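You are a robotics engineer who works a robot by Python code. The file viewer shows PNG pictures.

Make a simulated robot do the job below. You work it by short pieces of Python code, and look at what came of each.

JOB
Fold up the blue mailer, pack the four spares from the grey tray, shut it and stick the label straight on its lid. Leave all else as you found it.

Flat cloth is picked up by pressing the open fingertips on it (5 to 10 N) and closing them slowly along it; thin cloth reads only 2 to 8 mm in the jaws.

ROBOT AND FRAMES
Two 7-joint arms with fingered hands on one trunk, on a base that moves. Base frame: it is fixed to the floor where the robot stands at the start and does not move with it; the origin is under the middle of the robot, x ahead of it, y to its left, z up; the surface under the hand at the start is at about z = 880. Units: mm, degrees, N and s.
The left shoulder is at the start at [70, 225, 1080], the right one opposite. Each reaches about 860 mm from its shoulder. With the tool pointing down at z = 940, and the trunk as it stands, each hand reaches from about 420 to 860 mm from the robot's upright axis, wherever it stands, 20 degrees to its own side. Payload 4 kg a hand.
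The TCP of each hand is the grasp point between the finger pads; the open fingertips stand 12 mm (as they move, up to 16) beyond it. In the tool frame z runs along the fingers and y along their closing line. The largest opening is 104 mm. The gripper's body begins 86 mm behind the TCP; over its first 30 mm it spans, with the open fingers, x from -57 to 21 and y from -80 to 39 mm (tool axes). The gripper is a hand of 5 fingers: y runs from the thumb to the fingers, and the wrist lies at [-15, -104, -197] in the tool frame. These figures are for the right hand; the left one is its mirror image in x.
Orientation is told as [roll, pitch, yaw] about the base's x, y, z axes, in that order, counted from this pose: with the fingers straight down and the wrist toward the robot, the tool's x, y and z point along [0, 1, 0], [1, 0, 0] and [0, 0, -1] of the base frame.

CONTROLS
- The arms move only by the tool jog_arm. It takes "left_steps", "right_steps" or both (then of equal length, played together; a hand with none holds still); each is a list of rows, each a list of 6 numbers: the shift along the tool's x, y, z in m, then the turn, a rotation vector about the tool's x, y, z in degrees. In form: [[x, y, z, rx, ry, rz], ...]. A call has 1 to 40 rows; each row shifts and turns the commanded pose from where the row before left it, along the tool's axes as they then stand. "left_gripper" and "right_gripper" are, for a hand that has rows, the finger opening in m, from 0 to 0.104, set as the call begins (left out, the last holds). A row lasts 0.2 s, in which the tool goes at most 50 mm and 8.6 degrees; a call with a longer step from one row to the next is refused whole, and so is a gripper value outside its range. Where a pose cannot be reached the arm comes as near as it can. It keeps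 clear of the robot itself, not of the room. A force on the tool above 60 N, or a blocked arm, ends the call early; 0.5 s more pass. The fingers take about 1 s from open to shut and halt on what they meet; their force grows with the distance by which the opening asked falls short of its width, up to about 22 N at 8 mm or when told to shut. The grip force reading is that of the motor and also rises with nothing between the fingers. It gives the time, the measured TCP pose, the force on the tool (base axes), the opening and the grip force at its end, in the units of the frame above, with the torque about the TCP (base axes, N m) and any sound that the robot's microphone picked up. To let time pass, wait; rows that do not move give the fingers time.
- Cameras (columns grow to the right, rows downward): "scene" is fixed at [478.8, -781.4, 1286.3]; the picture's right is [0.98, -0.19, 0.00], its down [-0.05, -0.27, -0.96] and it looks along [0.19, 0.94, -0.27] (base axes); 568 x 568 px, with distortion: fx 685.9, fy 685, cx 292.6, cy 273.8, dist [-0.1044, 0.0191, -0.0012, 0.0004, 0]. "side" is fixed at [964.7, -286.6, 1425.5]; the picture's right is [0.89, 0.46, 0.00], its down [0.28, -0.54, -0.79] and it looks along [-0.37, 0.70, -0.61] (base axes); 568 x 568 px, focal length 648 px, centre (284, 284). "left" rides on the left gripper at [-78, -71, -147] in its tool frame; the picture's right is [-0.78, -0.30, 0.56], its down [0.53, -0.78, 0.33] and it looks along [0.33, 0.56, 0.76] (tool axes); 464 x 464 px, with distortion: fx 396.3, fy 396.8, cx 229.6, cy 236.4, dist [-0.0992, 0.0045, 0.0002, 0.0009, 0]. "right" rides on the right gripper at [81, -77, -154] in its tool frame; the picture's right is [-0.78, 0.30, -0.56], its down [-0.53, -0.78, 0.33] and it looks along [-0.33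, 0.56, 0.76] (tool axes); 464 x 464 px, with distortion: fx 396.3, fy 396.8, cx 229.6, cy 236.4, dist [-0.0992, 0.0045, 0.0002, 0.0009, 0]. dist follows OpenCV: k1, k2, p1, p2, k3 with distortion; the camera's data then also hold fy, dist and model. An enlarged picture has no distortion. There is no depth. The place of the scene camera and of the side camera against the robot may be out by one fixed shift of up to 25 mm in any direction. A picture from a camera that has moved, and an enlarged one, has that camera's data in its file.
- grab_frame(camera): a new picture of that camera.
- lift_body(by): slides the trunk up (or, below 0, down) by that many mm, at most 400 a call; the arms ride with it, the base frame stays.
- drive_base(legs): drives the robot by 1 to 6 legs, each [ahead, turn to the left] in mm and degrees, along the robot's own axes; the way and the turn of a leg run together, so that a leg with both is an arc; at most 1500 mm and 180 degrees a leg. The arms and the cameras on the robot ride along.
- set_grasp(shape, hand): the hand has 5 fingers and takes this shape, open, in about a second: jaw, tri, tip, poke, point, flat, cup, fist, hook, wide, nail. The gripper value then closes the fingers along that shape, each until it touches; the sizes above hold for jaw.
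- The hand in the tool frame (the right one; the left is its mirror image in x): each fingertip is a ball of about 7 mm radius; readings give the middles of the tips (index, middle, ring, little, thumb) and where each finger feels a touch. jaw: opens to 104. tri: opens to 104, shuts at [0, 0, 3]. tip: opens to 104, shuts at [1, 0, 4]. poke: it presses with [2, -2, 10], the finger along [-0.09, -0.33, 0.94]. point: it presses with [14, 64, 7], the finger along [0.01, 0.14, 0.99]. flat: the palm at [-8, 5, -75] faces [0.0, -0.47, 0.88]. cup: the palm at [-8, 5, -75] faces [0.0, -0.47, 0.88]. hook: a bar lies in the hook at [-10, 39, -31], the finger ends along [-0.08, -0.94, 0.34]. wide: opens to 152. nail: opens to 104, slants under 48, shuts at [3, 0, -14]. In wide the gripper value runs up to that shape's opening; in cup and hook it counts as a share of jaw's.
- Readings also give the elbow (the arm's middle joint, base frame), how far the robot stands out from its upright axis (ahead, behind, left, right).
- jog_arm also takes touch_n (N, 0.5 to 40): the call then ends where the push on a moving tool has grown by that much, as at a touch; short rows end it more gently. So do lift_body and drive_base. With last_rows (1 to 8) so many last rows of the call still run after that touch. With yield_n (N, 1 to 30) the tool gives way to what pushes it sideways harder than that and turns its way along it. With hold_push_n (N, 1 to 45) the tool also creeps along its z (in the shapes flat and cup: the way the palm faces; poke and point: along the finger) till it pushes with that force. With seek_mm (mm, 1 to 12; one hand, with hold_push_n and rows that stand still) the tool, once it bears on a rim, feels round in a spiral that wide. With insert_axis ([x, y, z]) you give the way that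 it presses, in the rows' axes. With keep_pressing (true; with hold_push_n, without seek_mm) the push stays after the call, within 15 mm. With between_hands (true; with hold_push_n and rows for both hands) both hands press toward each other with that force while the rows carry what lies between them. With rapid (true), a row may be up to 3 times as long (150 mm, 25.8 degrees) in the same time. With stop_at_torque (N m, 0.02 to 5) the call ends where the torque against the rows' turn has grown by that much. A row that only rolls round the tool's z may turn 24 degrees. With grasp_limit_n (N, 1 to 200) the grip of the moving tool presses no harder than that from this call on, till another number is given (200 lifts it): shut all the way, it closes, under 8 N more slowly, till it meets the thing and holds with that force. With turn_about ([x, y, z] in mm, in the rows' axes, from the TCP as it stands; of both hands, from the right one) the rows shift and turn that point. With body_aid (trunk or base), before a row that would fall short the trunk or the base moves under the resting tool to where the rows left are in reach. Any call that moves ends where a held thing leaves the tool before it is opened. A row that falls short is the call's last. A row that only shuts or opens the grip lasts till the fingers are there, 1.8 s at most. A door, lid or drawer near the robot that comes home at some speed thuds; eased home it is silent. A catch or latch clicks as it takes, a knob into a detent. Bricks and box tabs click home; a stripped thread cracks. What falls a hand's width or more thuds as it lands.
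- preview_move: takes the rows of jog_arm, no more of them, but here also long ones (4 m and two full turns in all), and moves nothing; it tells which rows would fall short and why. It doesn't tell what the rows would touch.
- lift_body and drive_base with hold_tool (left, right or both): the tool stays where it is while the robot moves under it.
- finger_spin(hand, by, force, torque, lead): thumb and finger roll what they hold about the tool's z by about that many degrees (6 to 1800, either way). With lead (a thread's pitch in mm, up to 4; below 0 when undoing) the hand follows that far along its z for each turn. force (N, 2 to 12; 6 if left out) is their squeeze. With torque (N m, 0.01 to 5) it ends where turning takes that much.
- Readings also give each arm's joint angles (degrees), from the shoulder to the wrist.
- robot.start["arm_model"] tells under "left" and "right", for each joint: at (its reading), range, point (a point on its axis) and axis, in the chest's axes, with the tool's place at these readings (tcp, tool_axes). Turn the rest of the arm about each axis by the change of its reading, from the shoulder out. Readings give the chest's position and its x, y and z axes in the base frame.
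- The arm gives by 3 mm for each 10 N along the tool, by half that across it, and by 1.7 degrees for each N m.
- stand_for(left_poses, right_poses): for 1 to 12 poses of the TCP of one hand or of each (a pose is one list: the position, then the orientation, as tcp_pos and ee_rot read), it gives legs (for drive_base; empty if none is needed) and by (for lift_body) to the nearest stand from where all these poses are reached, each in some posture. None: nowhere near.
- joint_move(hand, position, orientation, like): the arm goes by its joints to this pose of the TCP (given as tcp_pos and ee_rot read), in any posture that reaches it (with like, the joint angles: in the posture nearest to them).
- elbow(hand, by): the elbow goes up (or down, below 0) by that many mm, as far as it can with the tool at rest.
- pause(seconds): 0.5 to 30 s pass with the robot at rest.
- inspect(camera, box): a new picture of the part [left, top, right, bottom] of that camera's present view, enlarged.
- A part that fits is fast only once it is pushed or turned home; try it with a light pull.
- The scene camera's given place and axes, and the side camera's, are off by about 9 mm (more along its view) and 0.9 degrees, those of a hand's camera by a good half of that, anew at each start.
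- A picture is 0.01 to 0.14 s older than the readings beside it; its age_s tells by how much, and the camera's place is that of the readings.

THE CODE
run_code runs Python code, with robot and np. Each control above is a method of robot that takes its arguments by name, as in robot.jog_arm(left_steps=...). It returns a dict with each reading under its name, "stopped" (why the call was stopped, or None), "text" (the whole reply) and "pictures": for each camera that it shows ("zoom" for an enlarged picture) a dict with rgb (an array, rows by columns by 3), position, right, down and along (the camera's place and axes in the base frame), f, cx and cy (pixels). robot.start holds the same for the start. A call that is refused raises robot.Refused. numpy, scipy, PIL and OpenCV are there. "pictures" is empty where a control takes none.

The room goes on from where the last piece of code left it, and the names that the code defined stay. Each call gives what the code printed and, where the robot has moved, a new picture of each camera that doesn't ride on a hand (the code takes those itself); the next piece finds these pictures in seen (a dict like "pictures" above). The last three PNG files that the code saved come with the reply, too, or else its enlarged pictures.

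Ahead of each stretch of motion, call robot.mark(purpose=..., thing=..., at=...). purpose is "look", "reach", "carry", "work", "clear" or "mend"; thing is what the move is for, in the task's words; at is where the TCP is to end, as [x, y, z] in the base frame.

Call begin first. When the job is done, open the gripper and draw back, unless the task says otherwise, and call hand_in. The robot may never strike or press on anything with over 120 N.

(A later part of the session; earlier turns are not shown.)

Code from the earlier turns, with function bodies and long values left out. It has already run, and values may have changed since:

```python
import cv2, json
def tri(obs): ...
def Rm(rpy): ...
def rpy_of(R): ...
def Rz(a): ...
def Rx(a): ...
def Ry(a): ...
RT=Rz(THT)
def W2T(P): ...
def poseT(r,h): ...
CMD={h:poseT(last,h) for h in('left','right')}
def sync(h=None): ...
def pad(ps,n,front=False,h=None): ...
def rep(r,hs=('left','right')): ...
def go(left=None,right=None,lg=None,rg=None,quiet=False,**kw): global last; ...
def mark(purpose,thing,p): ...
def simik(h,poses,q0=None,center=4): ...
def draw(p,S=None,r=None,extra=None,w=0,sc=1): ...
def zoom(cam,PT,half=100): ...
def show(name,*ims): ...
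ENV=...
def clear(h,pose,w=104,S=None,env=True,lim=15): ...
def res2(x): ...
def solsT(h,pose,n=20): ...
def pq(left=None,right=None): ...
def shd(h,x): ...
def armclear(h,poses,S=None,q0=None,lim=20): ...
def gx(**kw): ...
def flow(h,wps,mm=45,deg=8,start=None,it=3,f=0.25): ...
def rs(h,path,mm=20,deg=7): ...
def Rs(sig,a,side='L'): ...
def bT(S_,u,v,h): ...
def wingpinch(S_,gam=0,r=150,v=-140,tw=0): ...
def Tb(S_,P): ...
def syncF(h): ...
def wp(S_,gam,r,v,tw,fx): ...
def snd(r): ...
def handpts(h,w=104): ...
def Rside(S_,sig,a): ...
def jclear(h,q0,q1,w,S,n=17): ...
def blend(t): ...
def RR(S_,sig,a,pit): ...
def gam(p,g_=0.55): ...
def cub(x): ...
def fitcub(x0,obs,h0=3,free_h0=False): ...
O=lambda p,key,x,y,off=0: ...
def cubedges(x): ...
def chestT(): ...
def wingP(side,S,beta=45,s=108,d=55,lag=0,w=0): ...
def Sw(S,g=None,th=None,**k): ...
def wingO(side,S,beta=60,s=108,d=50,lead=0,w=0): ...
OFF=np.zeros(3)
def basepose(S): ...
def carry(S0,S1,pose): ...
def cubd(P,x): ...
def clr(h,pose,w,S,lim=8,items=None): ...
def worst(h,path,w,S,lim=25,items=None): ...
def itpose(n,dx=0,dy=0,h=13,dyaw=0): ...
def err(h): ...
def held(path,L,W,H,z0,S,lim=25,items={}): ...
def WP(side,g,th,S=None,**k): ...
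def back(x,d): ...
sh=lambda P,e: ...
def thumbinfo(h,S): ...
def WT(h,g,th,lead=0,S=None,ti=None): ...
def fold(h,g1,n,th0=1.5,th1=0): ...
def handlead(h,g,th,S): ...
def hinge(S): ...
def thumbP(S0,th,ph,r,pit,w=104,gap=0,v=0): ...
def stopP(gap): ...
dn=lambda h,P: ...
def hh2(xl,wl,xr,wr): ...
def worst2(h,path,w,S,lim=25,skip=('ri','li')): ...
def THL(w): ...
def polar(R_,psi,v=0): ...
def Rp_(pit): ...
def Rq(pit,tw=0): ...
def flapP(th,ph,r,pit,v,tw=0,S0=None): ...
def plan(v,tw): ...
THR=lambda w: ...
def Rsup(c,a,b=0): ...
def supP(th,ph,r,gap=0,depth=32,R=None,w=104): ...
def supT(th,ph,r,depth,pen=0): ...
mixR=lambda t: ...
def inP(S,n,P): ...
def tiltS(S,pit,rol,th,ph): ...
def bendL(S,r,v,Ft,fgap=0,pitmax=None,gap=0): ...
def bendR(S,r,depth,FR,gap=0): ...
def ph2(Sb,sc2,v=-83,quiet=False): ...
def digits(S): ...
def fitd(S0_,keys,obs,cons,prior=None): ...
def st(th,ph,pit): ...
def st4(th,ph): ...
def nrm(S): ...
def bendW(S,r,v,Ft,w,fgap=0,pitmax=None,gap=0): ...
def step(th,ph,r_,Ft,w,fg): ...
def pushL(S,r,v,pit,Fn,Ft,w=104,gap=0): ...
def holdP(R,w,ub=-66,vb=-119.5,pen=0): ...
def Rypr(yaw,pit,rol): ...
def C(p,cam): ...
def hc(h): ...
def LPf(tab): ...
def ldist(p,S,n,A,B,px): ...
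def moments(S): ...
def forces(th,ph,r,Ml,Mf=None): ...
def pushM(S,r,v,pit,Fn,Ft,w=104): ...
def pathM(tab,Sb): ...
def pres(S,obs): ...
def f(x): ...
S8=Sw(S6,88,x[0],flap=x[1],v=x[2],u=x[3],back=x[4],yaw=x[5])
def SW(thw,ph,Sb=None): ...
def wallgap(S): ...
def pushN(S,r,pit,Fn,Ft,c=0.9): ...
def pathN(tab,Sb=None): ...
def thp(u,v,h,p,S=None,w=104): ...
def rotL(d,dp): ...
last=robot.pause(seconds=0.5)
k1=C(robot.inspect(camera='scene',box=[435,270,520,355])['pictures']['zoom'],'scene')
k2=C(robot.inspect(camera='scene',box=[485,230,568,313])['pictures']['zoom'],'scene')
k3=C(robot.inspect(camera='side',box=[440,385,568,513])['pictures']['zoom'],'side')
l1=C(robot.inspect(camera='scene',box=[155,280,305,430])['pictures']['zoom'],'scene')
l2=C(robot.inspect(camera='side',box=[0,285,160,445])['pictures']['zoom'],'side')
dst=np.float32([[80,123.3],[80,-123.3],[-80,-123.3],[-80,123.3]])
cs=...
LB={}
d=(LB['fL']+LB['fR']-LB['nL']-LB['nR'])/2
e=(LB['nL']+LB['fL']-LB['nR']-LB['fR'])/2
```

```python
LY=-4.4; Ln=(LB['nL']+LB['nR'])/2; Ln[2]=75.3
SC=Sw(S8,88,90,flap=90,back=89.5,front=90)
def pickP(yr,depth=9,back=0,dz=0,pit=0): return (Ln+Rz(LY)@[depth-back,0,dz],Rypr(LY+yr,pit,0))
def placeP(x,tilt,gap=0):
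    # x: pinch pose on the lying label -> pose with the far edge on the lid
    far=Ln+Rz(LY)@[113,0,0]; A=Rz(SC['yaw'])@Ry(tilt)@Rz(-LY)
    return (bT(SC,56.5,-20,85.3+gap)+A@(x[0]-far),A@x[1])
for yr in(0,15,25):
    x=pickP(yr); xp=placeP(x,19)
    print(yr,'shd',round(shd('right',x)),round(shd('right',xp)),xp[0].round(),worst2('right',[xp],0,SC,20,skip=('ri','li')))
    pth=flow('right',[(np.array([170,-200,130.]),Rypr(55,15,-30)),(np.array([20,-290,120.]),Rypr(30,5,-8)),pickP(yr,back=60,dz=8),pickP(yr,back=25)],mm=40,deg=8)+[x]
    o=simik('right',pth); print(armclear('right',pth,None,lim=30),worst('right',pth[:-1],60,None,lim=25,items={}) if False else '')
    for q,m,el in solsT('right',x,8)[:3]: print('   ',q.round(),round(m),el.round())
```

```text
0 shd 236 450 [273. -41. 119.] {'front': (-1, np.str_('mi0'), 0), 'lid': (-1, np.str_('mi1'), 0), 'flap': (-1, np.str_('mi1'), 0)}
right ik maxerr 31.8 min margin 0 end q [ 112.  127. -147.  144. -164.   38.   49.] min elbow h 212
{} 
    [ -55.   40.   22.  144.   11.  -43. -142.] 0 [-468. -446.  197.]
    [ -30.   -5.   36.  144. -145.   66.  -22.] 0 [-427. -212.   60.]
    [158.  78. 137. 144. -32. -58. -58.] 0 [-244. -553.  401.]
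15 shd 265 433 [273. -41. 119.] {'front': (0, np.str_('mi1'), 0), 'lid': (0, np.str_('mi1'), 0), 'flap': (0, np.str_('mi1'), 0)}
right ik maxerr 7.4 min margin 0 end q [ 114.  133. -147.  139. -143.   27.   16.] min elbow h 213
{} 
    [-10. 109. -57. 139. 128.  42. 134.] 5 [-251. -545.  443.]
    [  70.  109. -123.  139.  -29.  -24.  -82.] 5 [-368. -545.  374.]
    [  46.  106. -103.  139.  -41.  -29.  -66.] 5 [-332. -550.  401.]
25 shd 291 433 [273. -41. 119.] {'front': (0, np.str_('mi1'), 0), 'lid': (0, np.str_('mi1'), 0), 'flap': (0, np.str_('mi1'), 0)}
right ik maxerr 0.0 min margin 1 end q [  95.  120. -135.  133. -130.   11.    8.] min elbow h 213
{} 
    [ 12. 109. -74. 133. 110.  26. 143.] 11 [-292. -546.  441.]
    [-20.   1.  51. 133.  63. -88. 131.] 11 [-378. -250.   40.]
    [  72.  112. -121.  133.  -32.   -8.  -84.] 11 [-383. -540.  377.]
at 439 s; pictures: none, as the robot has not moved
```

```python
CH=None
def chestT():
    if CH is not None: return CH
    return W2T(last['chest position'])+OFF, RT.T@np.array(last['chest axes']).T
c0_,Rc0_=chestT(); print(c0_,rpy_of(Rc0_@Rm([0,0,0])))
def pinP(yaw,pit,w=0,ub=44,vb=-20,gap=0):
    R=Rz(SC['yaw']+yaw)@Ry(-pit)@Rm([0,0,0]); P_,r_,N_=handpts('left',w); m=np.array([n in('ix2','mi2','th2') for n in N_]); z=((P_[m]@R.T)[:,2]-r_[m]).min()
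    return (bT(SC,ub,vb,85.3-z+gap+1),R)
for name,ch in[('lift120',(c0_+[0,0,120],Rc0_)),('lift170',(c0_+[0,0,170],Rc0_)),('turn30',(c0_+[-29,8,0],Rz(-30)@Rc0_)),('turn25+lift60',(c0_+[-29,6,60],Rz(-25)@Rc0_))]:
    CH=ch; print('==',name)
    for yr in(10,20):
        x=pickP(yr); xp=placeP(x,22)
        ss=sorted(solsT('right',x,12),key=lambda t:-t[1])
        print(yr,'shd',shd('right',x),shd('right',xp),[(q.round().astype(int).tolist(),round(m),el.round().astype(int).tolist()) for q,m,el in ss[:3]])
    print([(yw,shd('left',pinP(yw,5))) for yw in(-30,-45,-60,-75,-90)])
CH=None
for yr in(10,20):
    xp=placeP(pickP(yr),22); print(yr,worst2('right',[xp],0,SC,20,skip=('ri','li')),[(yw,hh2(pinP(yw,5),0,xp,0)) for yw in(-30,-45,-60,-75,-90)])
```

```text
[-346.4   -2.   354.1] [ 0.  -0.2 -0.1]
== lift120
10 shd 348 476 [([-22, 82, -47, 122, 129, 41, 120], 22, [-287, -552, 414]), ([15, 84, -86, 122, -52, -45, -55], 22, [-262, -554, 423]), ([-45, 75, -19, 122, -48, -34, -69], 21, [-328, -545, 396])]
20 shd 365 472 [([-39, 13, 29, 118, 65, -46, 129], 26, [-463, -309, 213]), ([40, 87, -112, 118, -66, -36, -45], 26, [-261, -556, 442]), ([9, 87, -80, 118, -66, -34, -47], 26, [-268, -556, 440])]
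[(-30, 600), (-45, 613), (-60, 633), (-75, 660), (-90, 689)]
== lift170
10 shd 391 497 [([33, 76, -109, 112, 124, 49, 132], 32, [-230, -543, 439]), ([34, 76, -111, 112, -56, -49, -47], 32, [-229, -543, 440]), ([13, 77, -86, 112, -56, -45, -51], 32, [-255, -544, 432])]
20 shd 407 494 [([25, 79, -99, 109, -70, -38, -41], 35, [-247, -548, 451]), ([-9, 78, -61, 109, -71, -31, -45], 35, [-281, -547, 440]), ([-36, 12, 26, 109, 69, -42, 120], 30, [-452, -303, 255])]
[(-30, 618), (-45, 630), (-60, 650), (-75, 676), (-90, 705)]
== turn30
10 shd 345 586 [([39, 57, -65, 122, 27, -40, -141], 22, [-453, -520, 209]), ([66, 60, -97, 122, 16, -35, -118], 22, [-422, -545, 276]), ([9, 37, -25, 122, -144, 56, 5], 20, [-472, -422, 93])]
20 shd 364 584 [([13, 43, -27, 118, -128, 52, -8], 26, [-475, -450, 117]), ([4, 12, -1, 118, -135, 77, -32], 26, [-425, -307, 34]), ([58, 62, -86, 118, -140, 25, 30], 24, [-444, -542, 264])]
[(-30, 486), (-45, 501), (-60, 524), (-75, 553), (-90, 584)]
== turn25+lift60
10 shd 363 577 [([18, 57, -52, 118, 18, -35, -142], 26, [-456, -504, 236]), ([55, 62, -97, 118, -2, -32, -105], 26, [-403, -545, 315]), ([-8, 13, -1, 118, -145, 61, -25], 19, [-459, -286, 93])]
20 shd 381 575 [([46, 65, -84, 114, 21, -19, -136], 30, [-426, -542, 307]), ([69, 63, -112, 114, -5, -18, -102], 30, [-393, -553, 350]), ([-5, 16, 1, 114, -132, 65, -37], 30, [-453, -311, 97])]
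[(-30, 515), (-45, 530), (-60, 552), (-75, 579), (-90, 610)]
10 {'front': (6, np.str_('mi0'), 0), 'lid': (6, np.str_('mi1'), 0), 'flap': (6, np.str_('mi1'), 0)} [(-30, (12, 'cam0', 'p10')), (-45, (12, 'cam0', 'p20')), (-60, (24, 'cam0', 'p30')), (-75, (48, 'cam0', 'p30')), (-90, (55, 'ix0', 'th2'))]
20 {'front': (6, np.str_('mi0'), 0), 'lid': (6, np.str_('mi1'), 0), 'flap': (6, np.str_('mi1'), 0)} [(-30, (11, 'cam0', 'wr0')), (-45, (16, 'cam0', 'p30')), (-60, (34, 'cam0', 'p30')), (-75, (56, 'th1', 'th2')), (-90, (55, 'ix0', 'th2'))]
at 439 s; pictures: none, as the robot has not moved
```

```python
YR=15
ax0=c0_*[1,1,0]; ax1=ax0+[-29,8,0]
def pre(x): return (ax0+Rz(30)@(x[0]-ax1),Rz(30)@x[1])
xw=pickP(YR,back=85,dz=38); xpre=pre(xw); print(xpre[0].round(),rpy_of(xpre[1]).round())
CR0=CMD['right']; CL0=CMD['left']
Rr=[(CR0[0]+[-1,-1,13],CR0[1])]; Rr+=flow('right',[(CR0[0]+[-25,-14,36],CR0[1]),xpre],mm=35,deg=8,start=Rr[0])
Ll=[(CL0[0]+np.array(d),CL0[1]) for d in[(-1,0,9),(-6,0,22),(-10,0,45),(-8,0,70),(0,0,90)]]
print(len(Rr),worst('right',Rr[1:],60,SC,lim=20,items={}),clear('right',xpre,104,SC,lim=30),armclear('right',Rr,None,lim=40)); simik('right',Rr)
print(min(hh2(a,86,b,60)[0] for a,b in zip(pad(Ll,len(Rr)),Rr))); print(pq(Ll,Rr))
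```

```text
[ 112. -172.  113.] [139.  90.   0.]
9 {} {} {}
right ik maxerr 0.0 min margin 7 end q [  20.   73.  -47.  137. -144.   35.   30.] min elbow h 211
58
every row is in reach
at 439 s; pictures: scene, side
```

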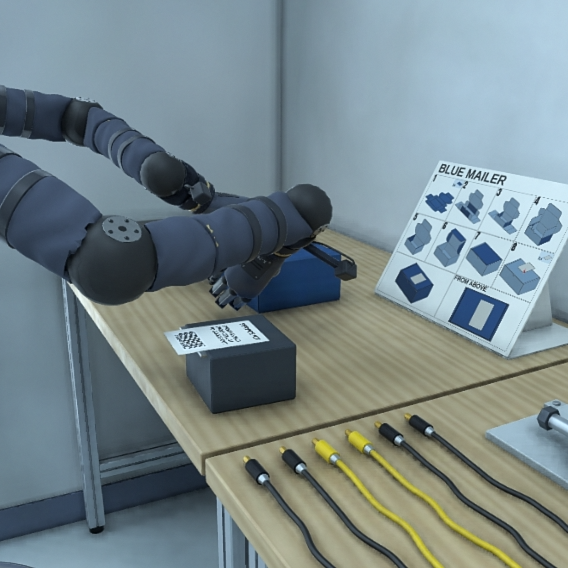

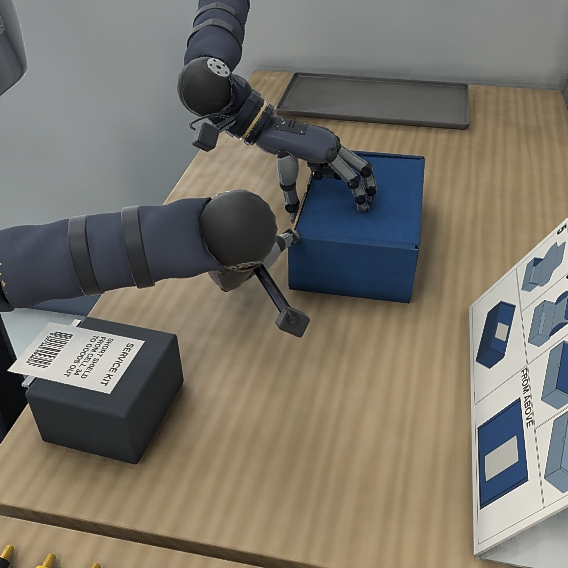

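```python
ax1=ax0+[-47.8,12.8,0]
xw=pickP(YR,back=75,dz=36); xpre=pre(xw); print(xpre[0].round())
Rr=[(CR0[0]+[-1,-1,13],CR0[1])]; Rr+=flow('right',[(CR0[0]+[-25,-14,36],CR0[1]),xpre],mm=35,deg=8,start=Rr[0])
print(len(Rr),worst('right',Rr[1:],60,SC,lim=20,items={}),clear('right',xpre,104,SC,lim=30)); simik('right',Rr)
mark('clear','mailer',Ll[-1][0])
r=go(left=Ll,right=Rr,lg=86,grasp_limit_n=5)
z3=zoom('side',[310,-30,70],105); z4=zoom('scene',[310,-40,60],70)
show('a.png',gam(z3)['rgb'],gam(z4)['rgb'])
```

```text
[ 140. -162.  111.]
9 {} {}
right ik maxerr 0.0 min margin 12 end q [  26.   68.  -50.  132. -140.   38.   26.] min elbow h 211
left p [278.1 -54.5 157.8] rpy [ -0.  -16.9   1.2] cmd-err [0.6 2.  1.6] 0.1 F [ 0.  -0.2 -0.9] w 88.5 g 0.1 q [ 88.  10. -94.  91.  34. -81.  90.]
right p [ 138.5 -160.7  109. ] rpy [-142.    89.8   78.5] cmd-err [-1.3  1.6 -2.3] 0.2 F [-0.5  0.4 -0.3] w 61.2 g 0.1 q [  19.   66.  -43.  132. -140.   40.   23.]
  | left joints allow a turn about the tool's z of: [150.0, -90.0]
  | right joints allow a turn about the tool's z of: [250.0, -20.0]
at 442 s; pictures: scene, side, a.png
```

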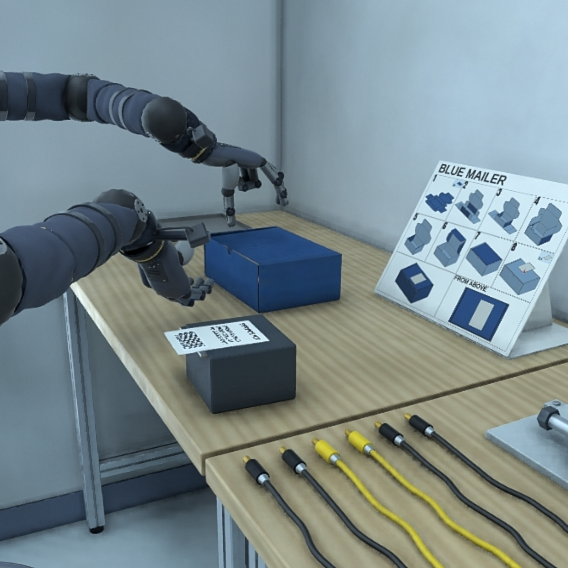

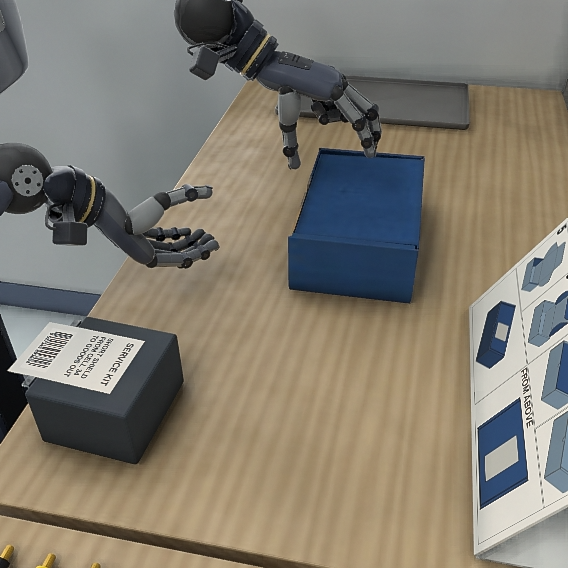

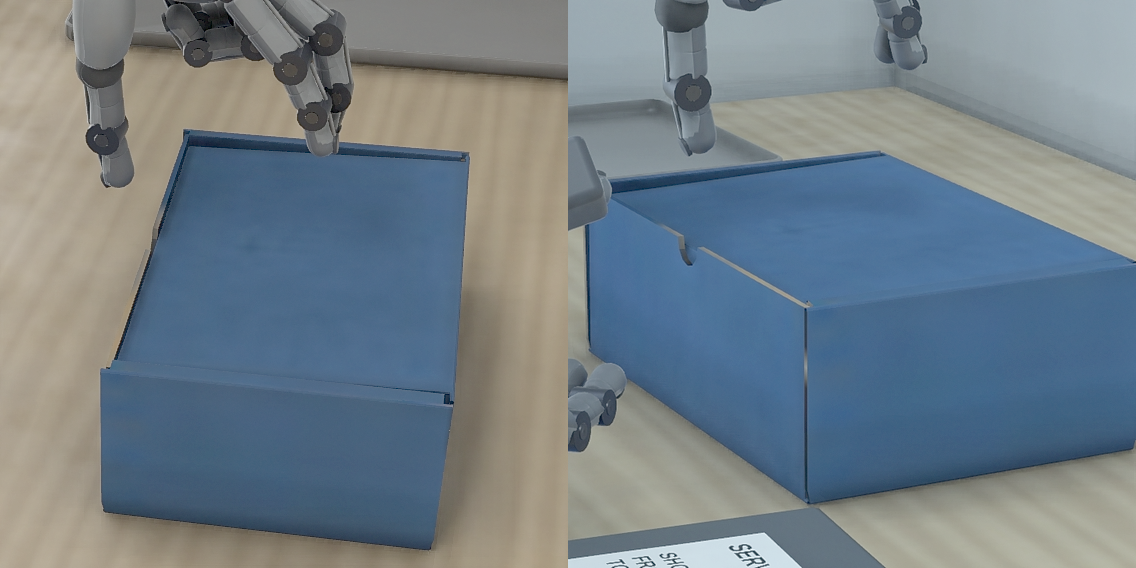

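```python
xr=poseT(last,'right'); sw=[]
for t in np.linspace(0,1,16):
    a=np.radians(30*t); ax=ax0+np.array([-50/np.radians(30)*np.sin(a),50/np.radians(30)*(1-np.cos(a)),0])
    sw.append((ax+Rz(-30*t)@(xr[0]-ax0),Rz(-30*t)@xr[1]))
W_=worst('right',sw,60,SC,lim=60,items={}); print(W_,sw[-1][0].round())
CH=(c0_+[-47.8,12.8,0],Rz(-30)@Rc0_); xl=poseT(last,'left'); print(shd('left',xl),[(q.round(),round(m),el.round()) for q,m,el in sorted(solsT('left',xl,8),key=lambda t:-t[1])[:2]]); CH=None
assert min(v[0] for v in W_.values())>20
mark('reach','label',sw[-1][0])
last=robot.drive_base(legs=[[-50,-30]],hold_tool='left'); sync('left'); sync('right'); rep(last); print(chestT()[0],last['robot x, y, heading'])
```

```text
{'table': (47, 'mi0', 0), 'disp': (-6, 'ix2', 10), 'label': (-8, 'ix1', 11)} [ -54. -369.  109.]
404 [(array([ 108.,   46., -120.,  109., -139.,   78.,  -74.]), 25, array([ 94., 249., 419.])), (array([ 32.,   3.,  -4., 109., -23., -94.,  23.]), 21, array([-46.,  85.,  87.]))]
Traceback (most recent call last):
  File "code272", line 8, in <module>
    assert min(v[0] for v in W_.values())>20
           ^^^^^^^^^^^^^^^^^^^^^^^^^^^^^^^^^
AssertionError
at 442 s; pictures: none, as the robot has not moved
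```

```python
def sweep(legs,x):
    p=ax0.copy(); hd=0; out=[]
    for d,t in legs:
        for i in range(20):
            p=p+Rz(hd+t/40)@[d/20,0,0]; hd+=t/20; out.append((p+Rz(hd)@(x[0]-ax0),Rz(hd)@x[1]))
    return out,p
for legs in([[-55,0],[0,-30]],[[-60,-10],[0,-20]],[[-65,-12],[0,-18]]):
    sw,p=sweep(legs,xr); print(legs,worst('right',sw,60,SC,lim=60,items={}),sw[-1][0].round(),p.round())
    CH=(np.r_[p[:2],c0_[2]],Rz(-30)@Rc0_); print(shd('right',placeP(pickP(15),22)),shd('left',pinP(-80,5)),shd('right',pickP(15))); CH=None
```

```text
[[-55, 0], [0, -30]] {'table': (47, 'mi0', 0), 'disp': (5, 'ix2', 32), 'label': (-3, 'ix2', 33)} [ -61. -382.  109.] [-401.   -2.    0.]
611 587 369
[[-60, -10], [0, -20]] {'table': (47, 'mi0', 0), 'disp': (10, 'ix2', 28), 'label': (0, 'ix2', 31)} [ -66. -377.  109.] [-406.    3.    0.]
614 593 375
[[-65, -12], [0, -18]] {'table': (47, 'mi0', 0), 'disp': (15, 'ix2', 27), 'label': (5, 'ix2', 30)} [ -70. -375.  109.] [-411.    5.    0.]
618 598 379
at 442 s; pictures: none, as the robot has not moved
```

```python
ENV['disp']=([38,-448,0],[160,-319,75]); ENV['label']=([9,-424,74],[129,-338,76.5]); ENV['bar']=([32,-428,71],[47,-328,75.3])
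for legs in([[-55,0],[0,-30]],[[-65,-10],[0,-20]],[[-70,-14],[0,-16]]):
    sw,p=sweep(legs,xr); print(legs,worst('right',sw,60,SC,lim=45,items={}),sw[-1][0].round(),p.round())
    CH=(np.r_[p[:2],c0_[2]],Rz(-30)@Rc0_); print(shd('right',placeP(pickP(15),22)),shd('left',pinP(-80,5)),shd('right',pickP(15))); CH=None
```

```text
[[-55, 0], [0, -30]] {'disp': (17, 'ix2', 31), 'label': (6, 'ix2', 33), 'bar': (19, 'ix2', 31)} [ -61. -382.  109.] [-401.   -2.    0.]
611 587 369
[[-65, -10], [0, -20]] {'disp': (29, 'ix2', 26), 'label': (17, 'ix2', 30), 'bar': (29, 'ix2', 27)} [ -71. -376.  109.] [-411.    4.    0.]
619 598 379
[[-70, -14], [0, -16]] {'disp': (34, 'ix2', 23), 'bar': (34, 'ix2', 25), 'label': (22, 'ix2', 28)} [ -75. -373.  109.] [-416.    7.    0.]
623 602 384
at 442 s; pictures: none, as the robot has not moved
```

```python
legs=[[-65,-8],[0,-18]]
sw,p=sweep(legs,xr); print(worst('right',sw,60,SC,lim=45,items={}),sw[-1][0].round())
mark('reach','label',sw[-1][0])
last=robot.drive_base(legs=legs,hold_tool='left'); sync('left'); sync('right'); rep(last); print(chestT()[0],last['robot x, y, heading'])
```

```text
{'disp': (28, 'ix2', 29), 'label': (16, 'ix2', 33), 'bar': (28, 'ix2', 31)} [ -45. -353.  109.]
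left p [276.7 -59.9 156.9] rpy [ -0.3 -17.    0.7] cmd-err [0. 0. 0.] 0.0 F [ 0.3  0.9 -1.4] w 88.5 g 0.0 q [ 88.  45. -94. 104.  33. -83.  92.]
right p [ -46.1 -354.4  109.3] rpy [-119.9   89.8   74.4] cmd-err [0. 0. 0.] 0.0 F [-0.1 -0.4 -0.4] w 61.2 g 0.0 q [  19.   66.  -42.  132. -139.   40.   23.]
[-408.1    3.2  353.7] [-8.0, 270.3, -10.4]
at 447 s; pictures: scene, side
```

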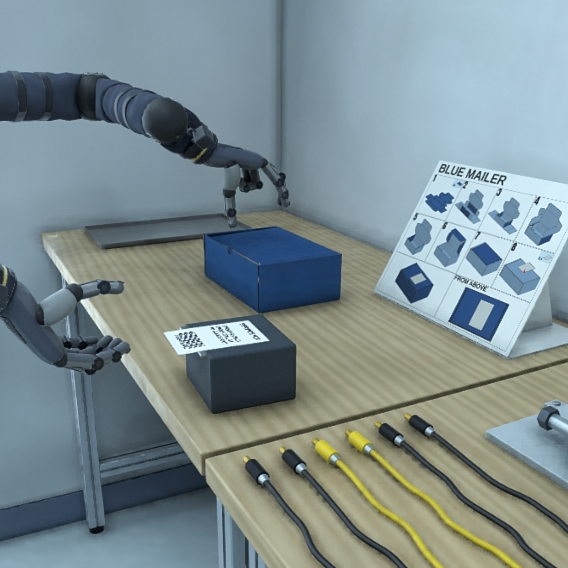

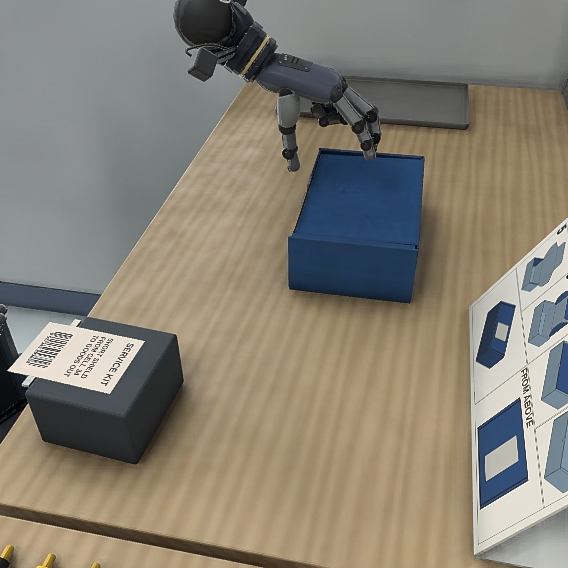

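```python
mark('reach','label',pickP(YR)[0])
last=robot.set_grasp(shape='tri',hand='right')
Ra=flow('right',[pickP(YR,back=55,dz=6),pickP(YR,back=30,dz=0)],mm=22,deg=6,it=2)
print(worst('right',Ra,36,None,lim=30,items={}) if False else [clear('right',x,36,None,lim=25) for x in Ra[-2:]]); simik('right',Ra)
r=go(right=Ra,rg=32)
def labelE(c,yaw,tilt=0,roll=0):
    R=Rz(yaw)@Ry(tilt)@Rx(roll); P=[c+R@np.array(p) for p in[(0,37.5,0),(0,-37.5,0),(113,-37.5,0),(113,37.5,0)]]; return [(P[i],P[(i+1)%4]) for i in range(4)]
pr=hc('right'); z4=zoom('scene',Ln,60); z3=zoom('side',Ln,60)
E=labelE(Ln,LY)
show('a.png',draw(z4,None,last,extra=E),draw(z3,None,last,extra=E))
show('b.png',draw(pr,None,last,extra=E,sc=2))
print(last['right_fingertips'])
```

```text
[{}, {'label': (19, 'ix2')}]
right ik maxerr 0.0 min margin 14 end q [  16.   54.  -37.  123. -140.   44.   15.] min elbow h 162
right p [  -8.9 -375.4   74.7] rpy [-159.8   89.9   30.8] cmd-err [-0.5 -0.8 -0.6] 0.1 F [ 0.3 -0.1 -0.4] w 41.7 g 0.1 q [  20.   58.  -44.  123. -142.   40.   21.]
  | right joints allow a turn about the tool's z of: [260.0, -20.0]
[[8.5, 25.5, 2.9], [-8.7, 26.1, 3.7], [-24.4, -7.0, -55.0], [-35.9, -8.4, -62.4], [0.6, -28.3, 3.4]]
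at 449 s; pictures: scene, side, a.png, b.png
```

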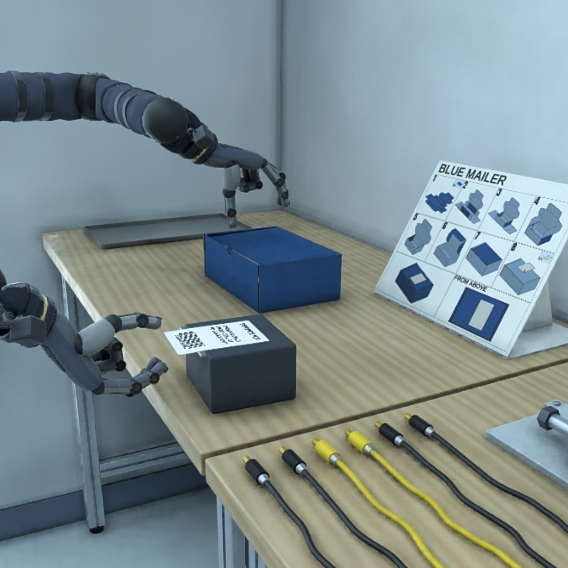

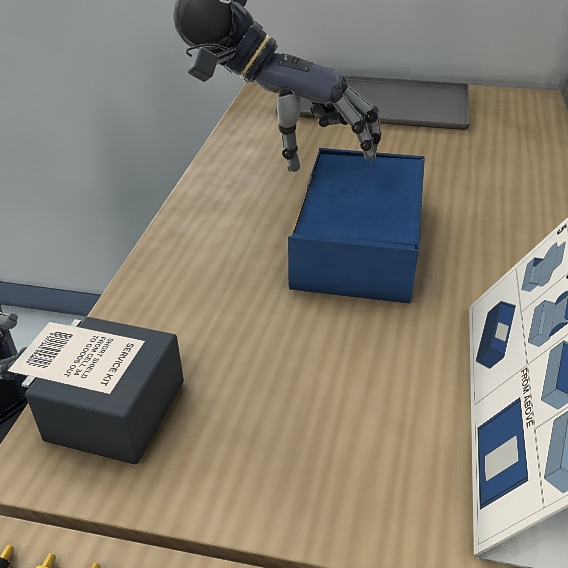

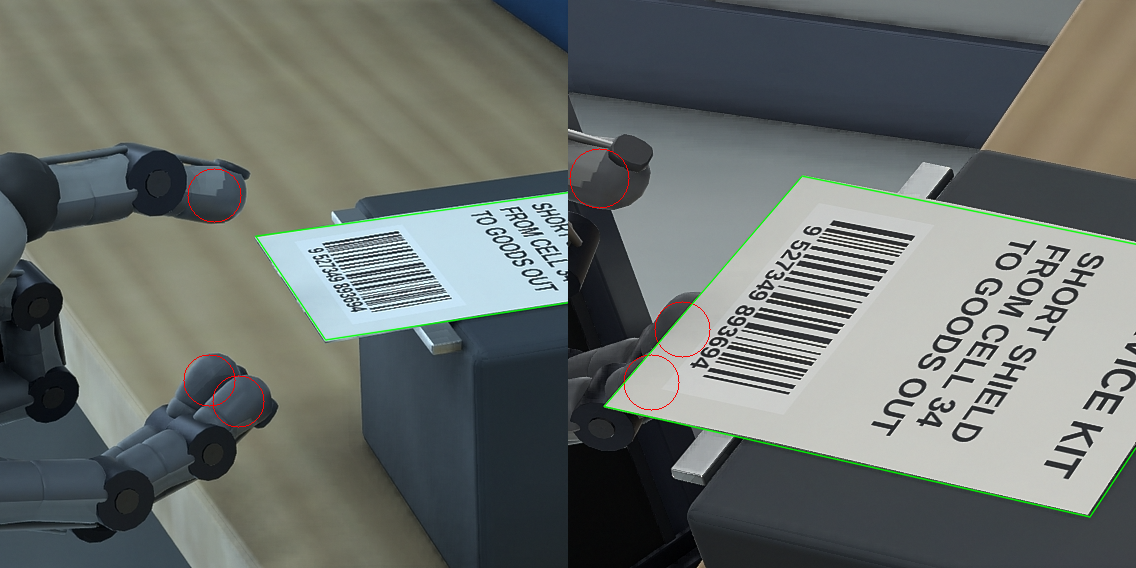

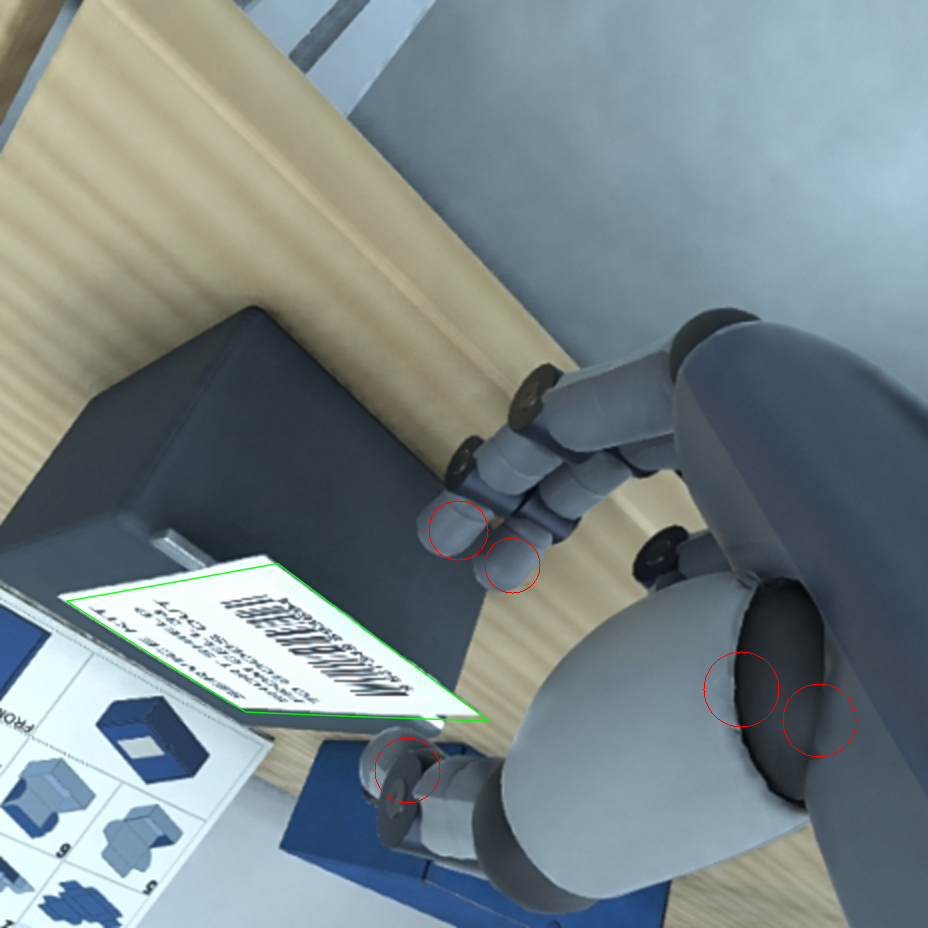

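```python
e_=err('right'); xk=pickP(YR,depth=8,dz=0.3); xk=(xk[0]-e_*[0.5,1,1],xk[1])
mark('reach','label',xk[0])
r=gx(right=rs('right',[xk],mm=15),rg=18)
r=go(right=[xk]*3,rg=0,grasp_limit_n=8)
last=robot.pause(seconds=0.5); rep(last,['right']); print(last['right_fingertips'])
pr=hc('right'); z4=zoom('scene',Ln+[40,0,0],60); z3=zoom('side',Ln+[40,0,0],80)
show('a.png',draw(z4,None,last,extra=E),draw(z3,None,last,extra=E))
```

```text
right p [  19.3 -375.6   75.5] rpy [-153.2   89.9   37.4] cmd-err [-1.4  0.5 -0.7] 0.1 F [-1.3 -0.6  0.2] w 20.2 g 0.1 q [  25.   53.  -45.  118. -140.   42.   18.]
  | right joints allow a turn about the tool's z of: [260.0, -20.0]
right p [  19.  -375.3   75.9] rpy [-161.4   89.9   29.1] cmd-err [-1.7  0.8 -0.3] 0.2 F [ 0.8 -1.3  0.4] w 0.0 g 7.9 q [  25.   53.  -45.  119. -140.   43.   18.]
  | right_touch: [[8.2, -0.7, 4.4], [-9.3, -1.1, 4.0], -, -, [0.2, -0.2, 2.5]]
  | right joints allow a turn about the tool's z of: [260.0, -20.0]
right p [  19.1 -375.3   75.8] rpy [-155.5   89.9   35. ] cmd-err [-1.6  0.8 -0.4] 0.2 F [ 0.2 -0.1  0.3] w 0.0 g 8.2 q [  25.   53.  -45.  119. -140.   43.   18.]
  | right_touch: [[8.2, -1.1, 3.2], [-8.6, -1.0, 3.9], -, -, [-0.1, -0.7, 2.1]]
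[[8.2, 4.6, 3.7], [-7.3, 4.1, 3.4], [-25.6, -7.5, -64.6], [-36.1, -7.0, -68.2], [0.1, -7.6, 2.9]]
at 452 s; pictures: scene, side, a.png
```

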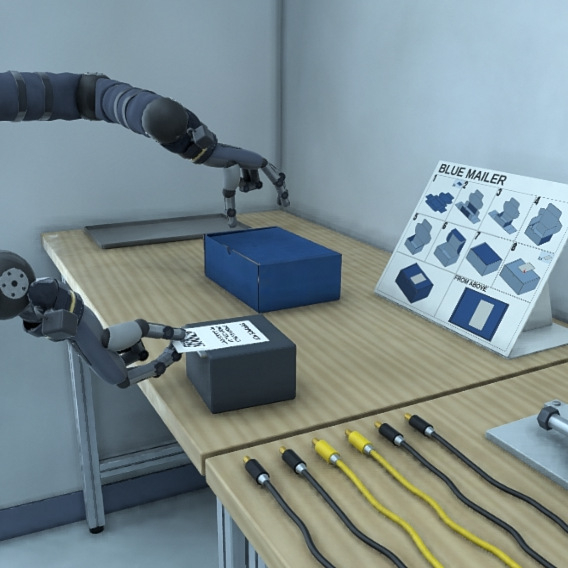

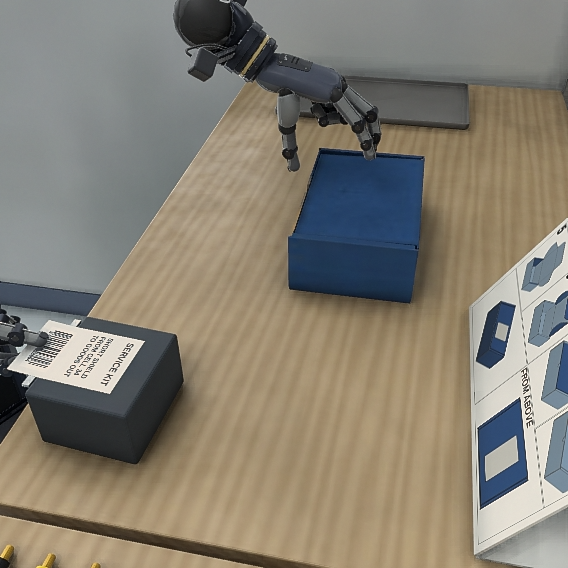

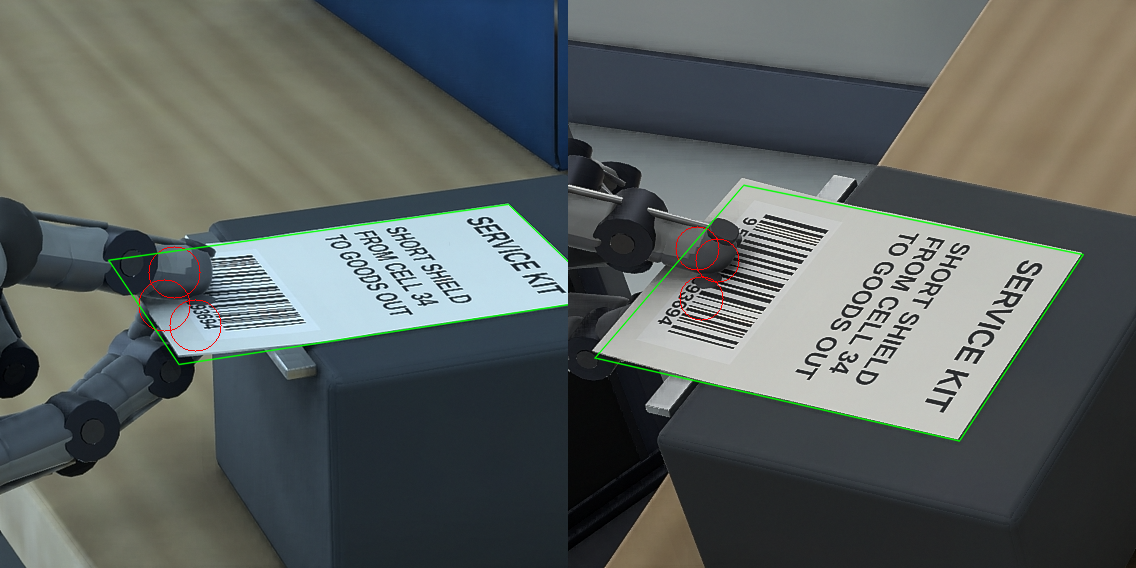

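```python
CR0=CMD['right']
Ru=[(CR0[0]+np.array(d),CR0[1]) for d in[(0,0,8),(1,0,20),(4,0,36),(8,2,55)]]
mark('carry','label',placeP(pickP(YR),22)[0])
r=go(right=Ru)
print(last['right_fingertips'])
P=Ln+[55,0,45]; z4=zoom('scene',P,75); z3=zoom('side',P,90); pr=hc('right')
show('a.png',z4['rgb'],z3['rgb'],pr['rgb'])
```

```text
right p [  29.  -376.2  131.4] rpy [-143.3   89.9   47.1] cmd-err [ 0.3 -2.1  0.2] 0.3 F [-0.5  0.5 -0.2] w 0.0 g 7.8 q [  32.   54.  -44.  122. -135.   50.   20.]
  | right_touch: [[8.3, -0.1, 3.1], [-8.5, -0.9, 3.7], -, -, [0.2, -0.6, 3.5]]
  | right joints allow a turn about the tool's z of: [250.0, -20.0]
[[8.4, 4.2, 3.9], [-7.3, 4.1, 3.4], [-24.4, -4.7, -66.3], [-36.9, -4.9, -70.9], [0.1, -7.6, 2.9]]
at 453 s; pictures: scene, side, a.png
```

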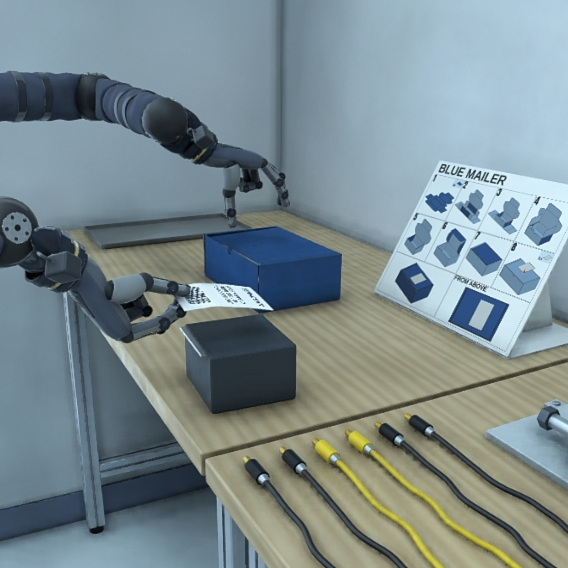

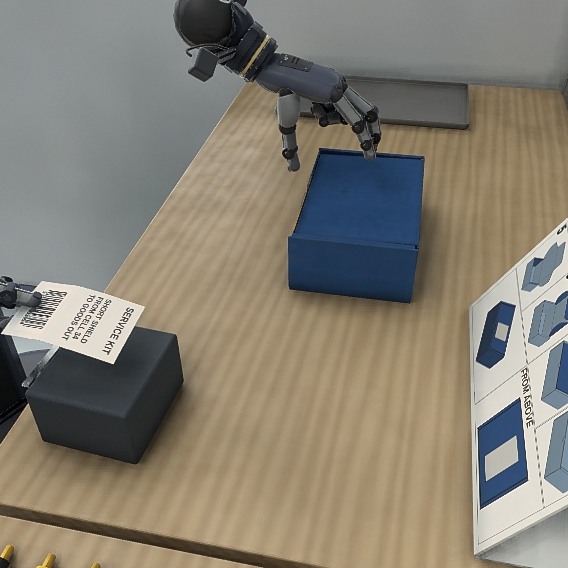

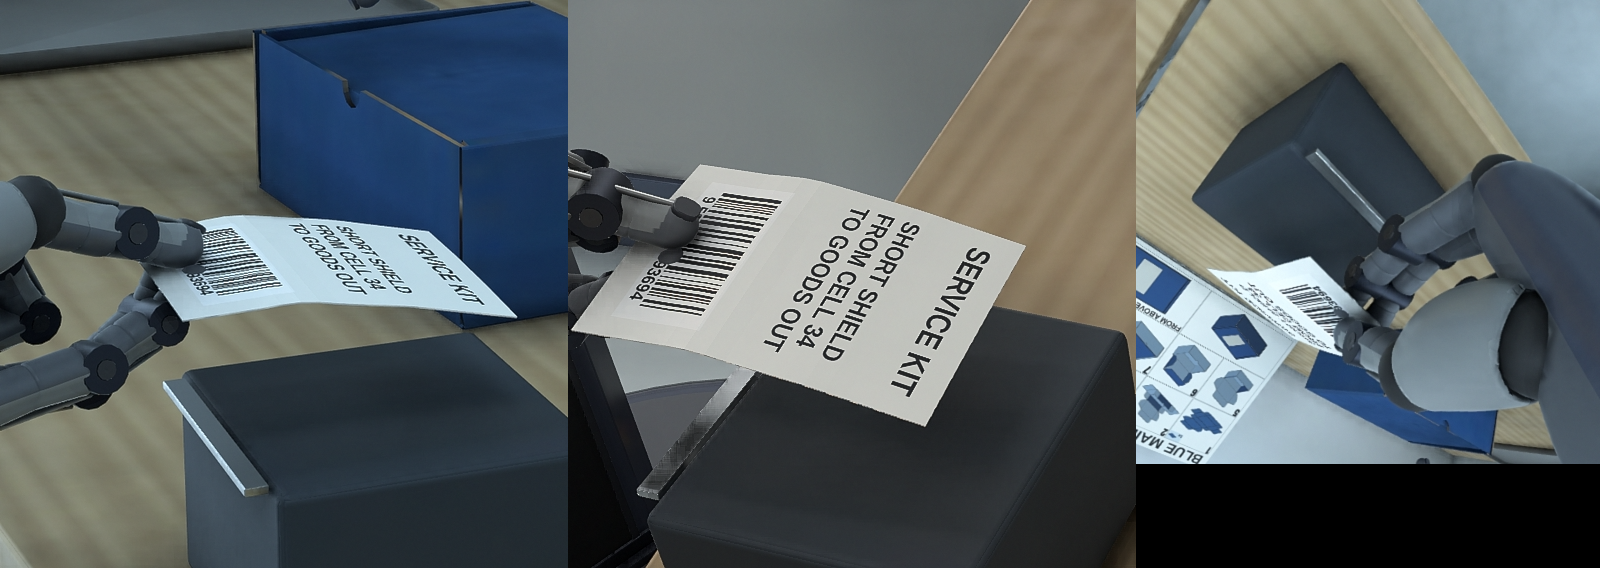

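```python
P=Ln+[62,0,48]; z4=zoom('scene',P,58); z3=zoom('side',P,76)
b3=zoom('side',[314,-22,70],100); b4=zoom('scene',[314,-22,50],76)
up=lambda p:cv2.resize(gam(p,0.85)['rgb'],None,fx=2,fy=2,interpolation=cv2.INTER_CUBIC)
show('a.png',z4['rgb'],z3['rgb']); show('b.png',up(b3)); show('c.png',up(b4))
```

```text
at 453 s; pictures: a.png, b.png, c.png
```

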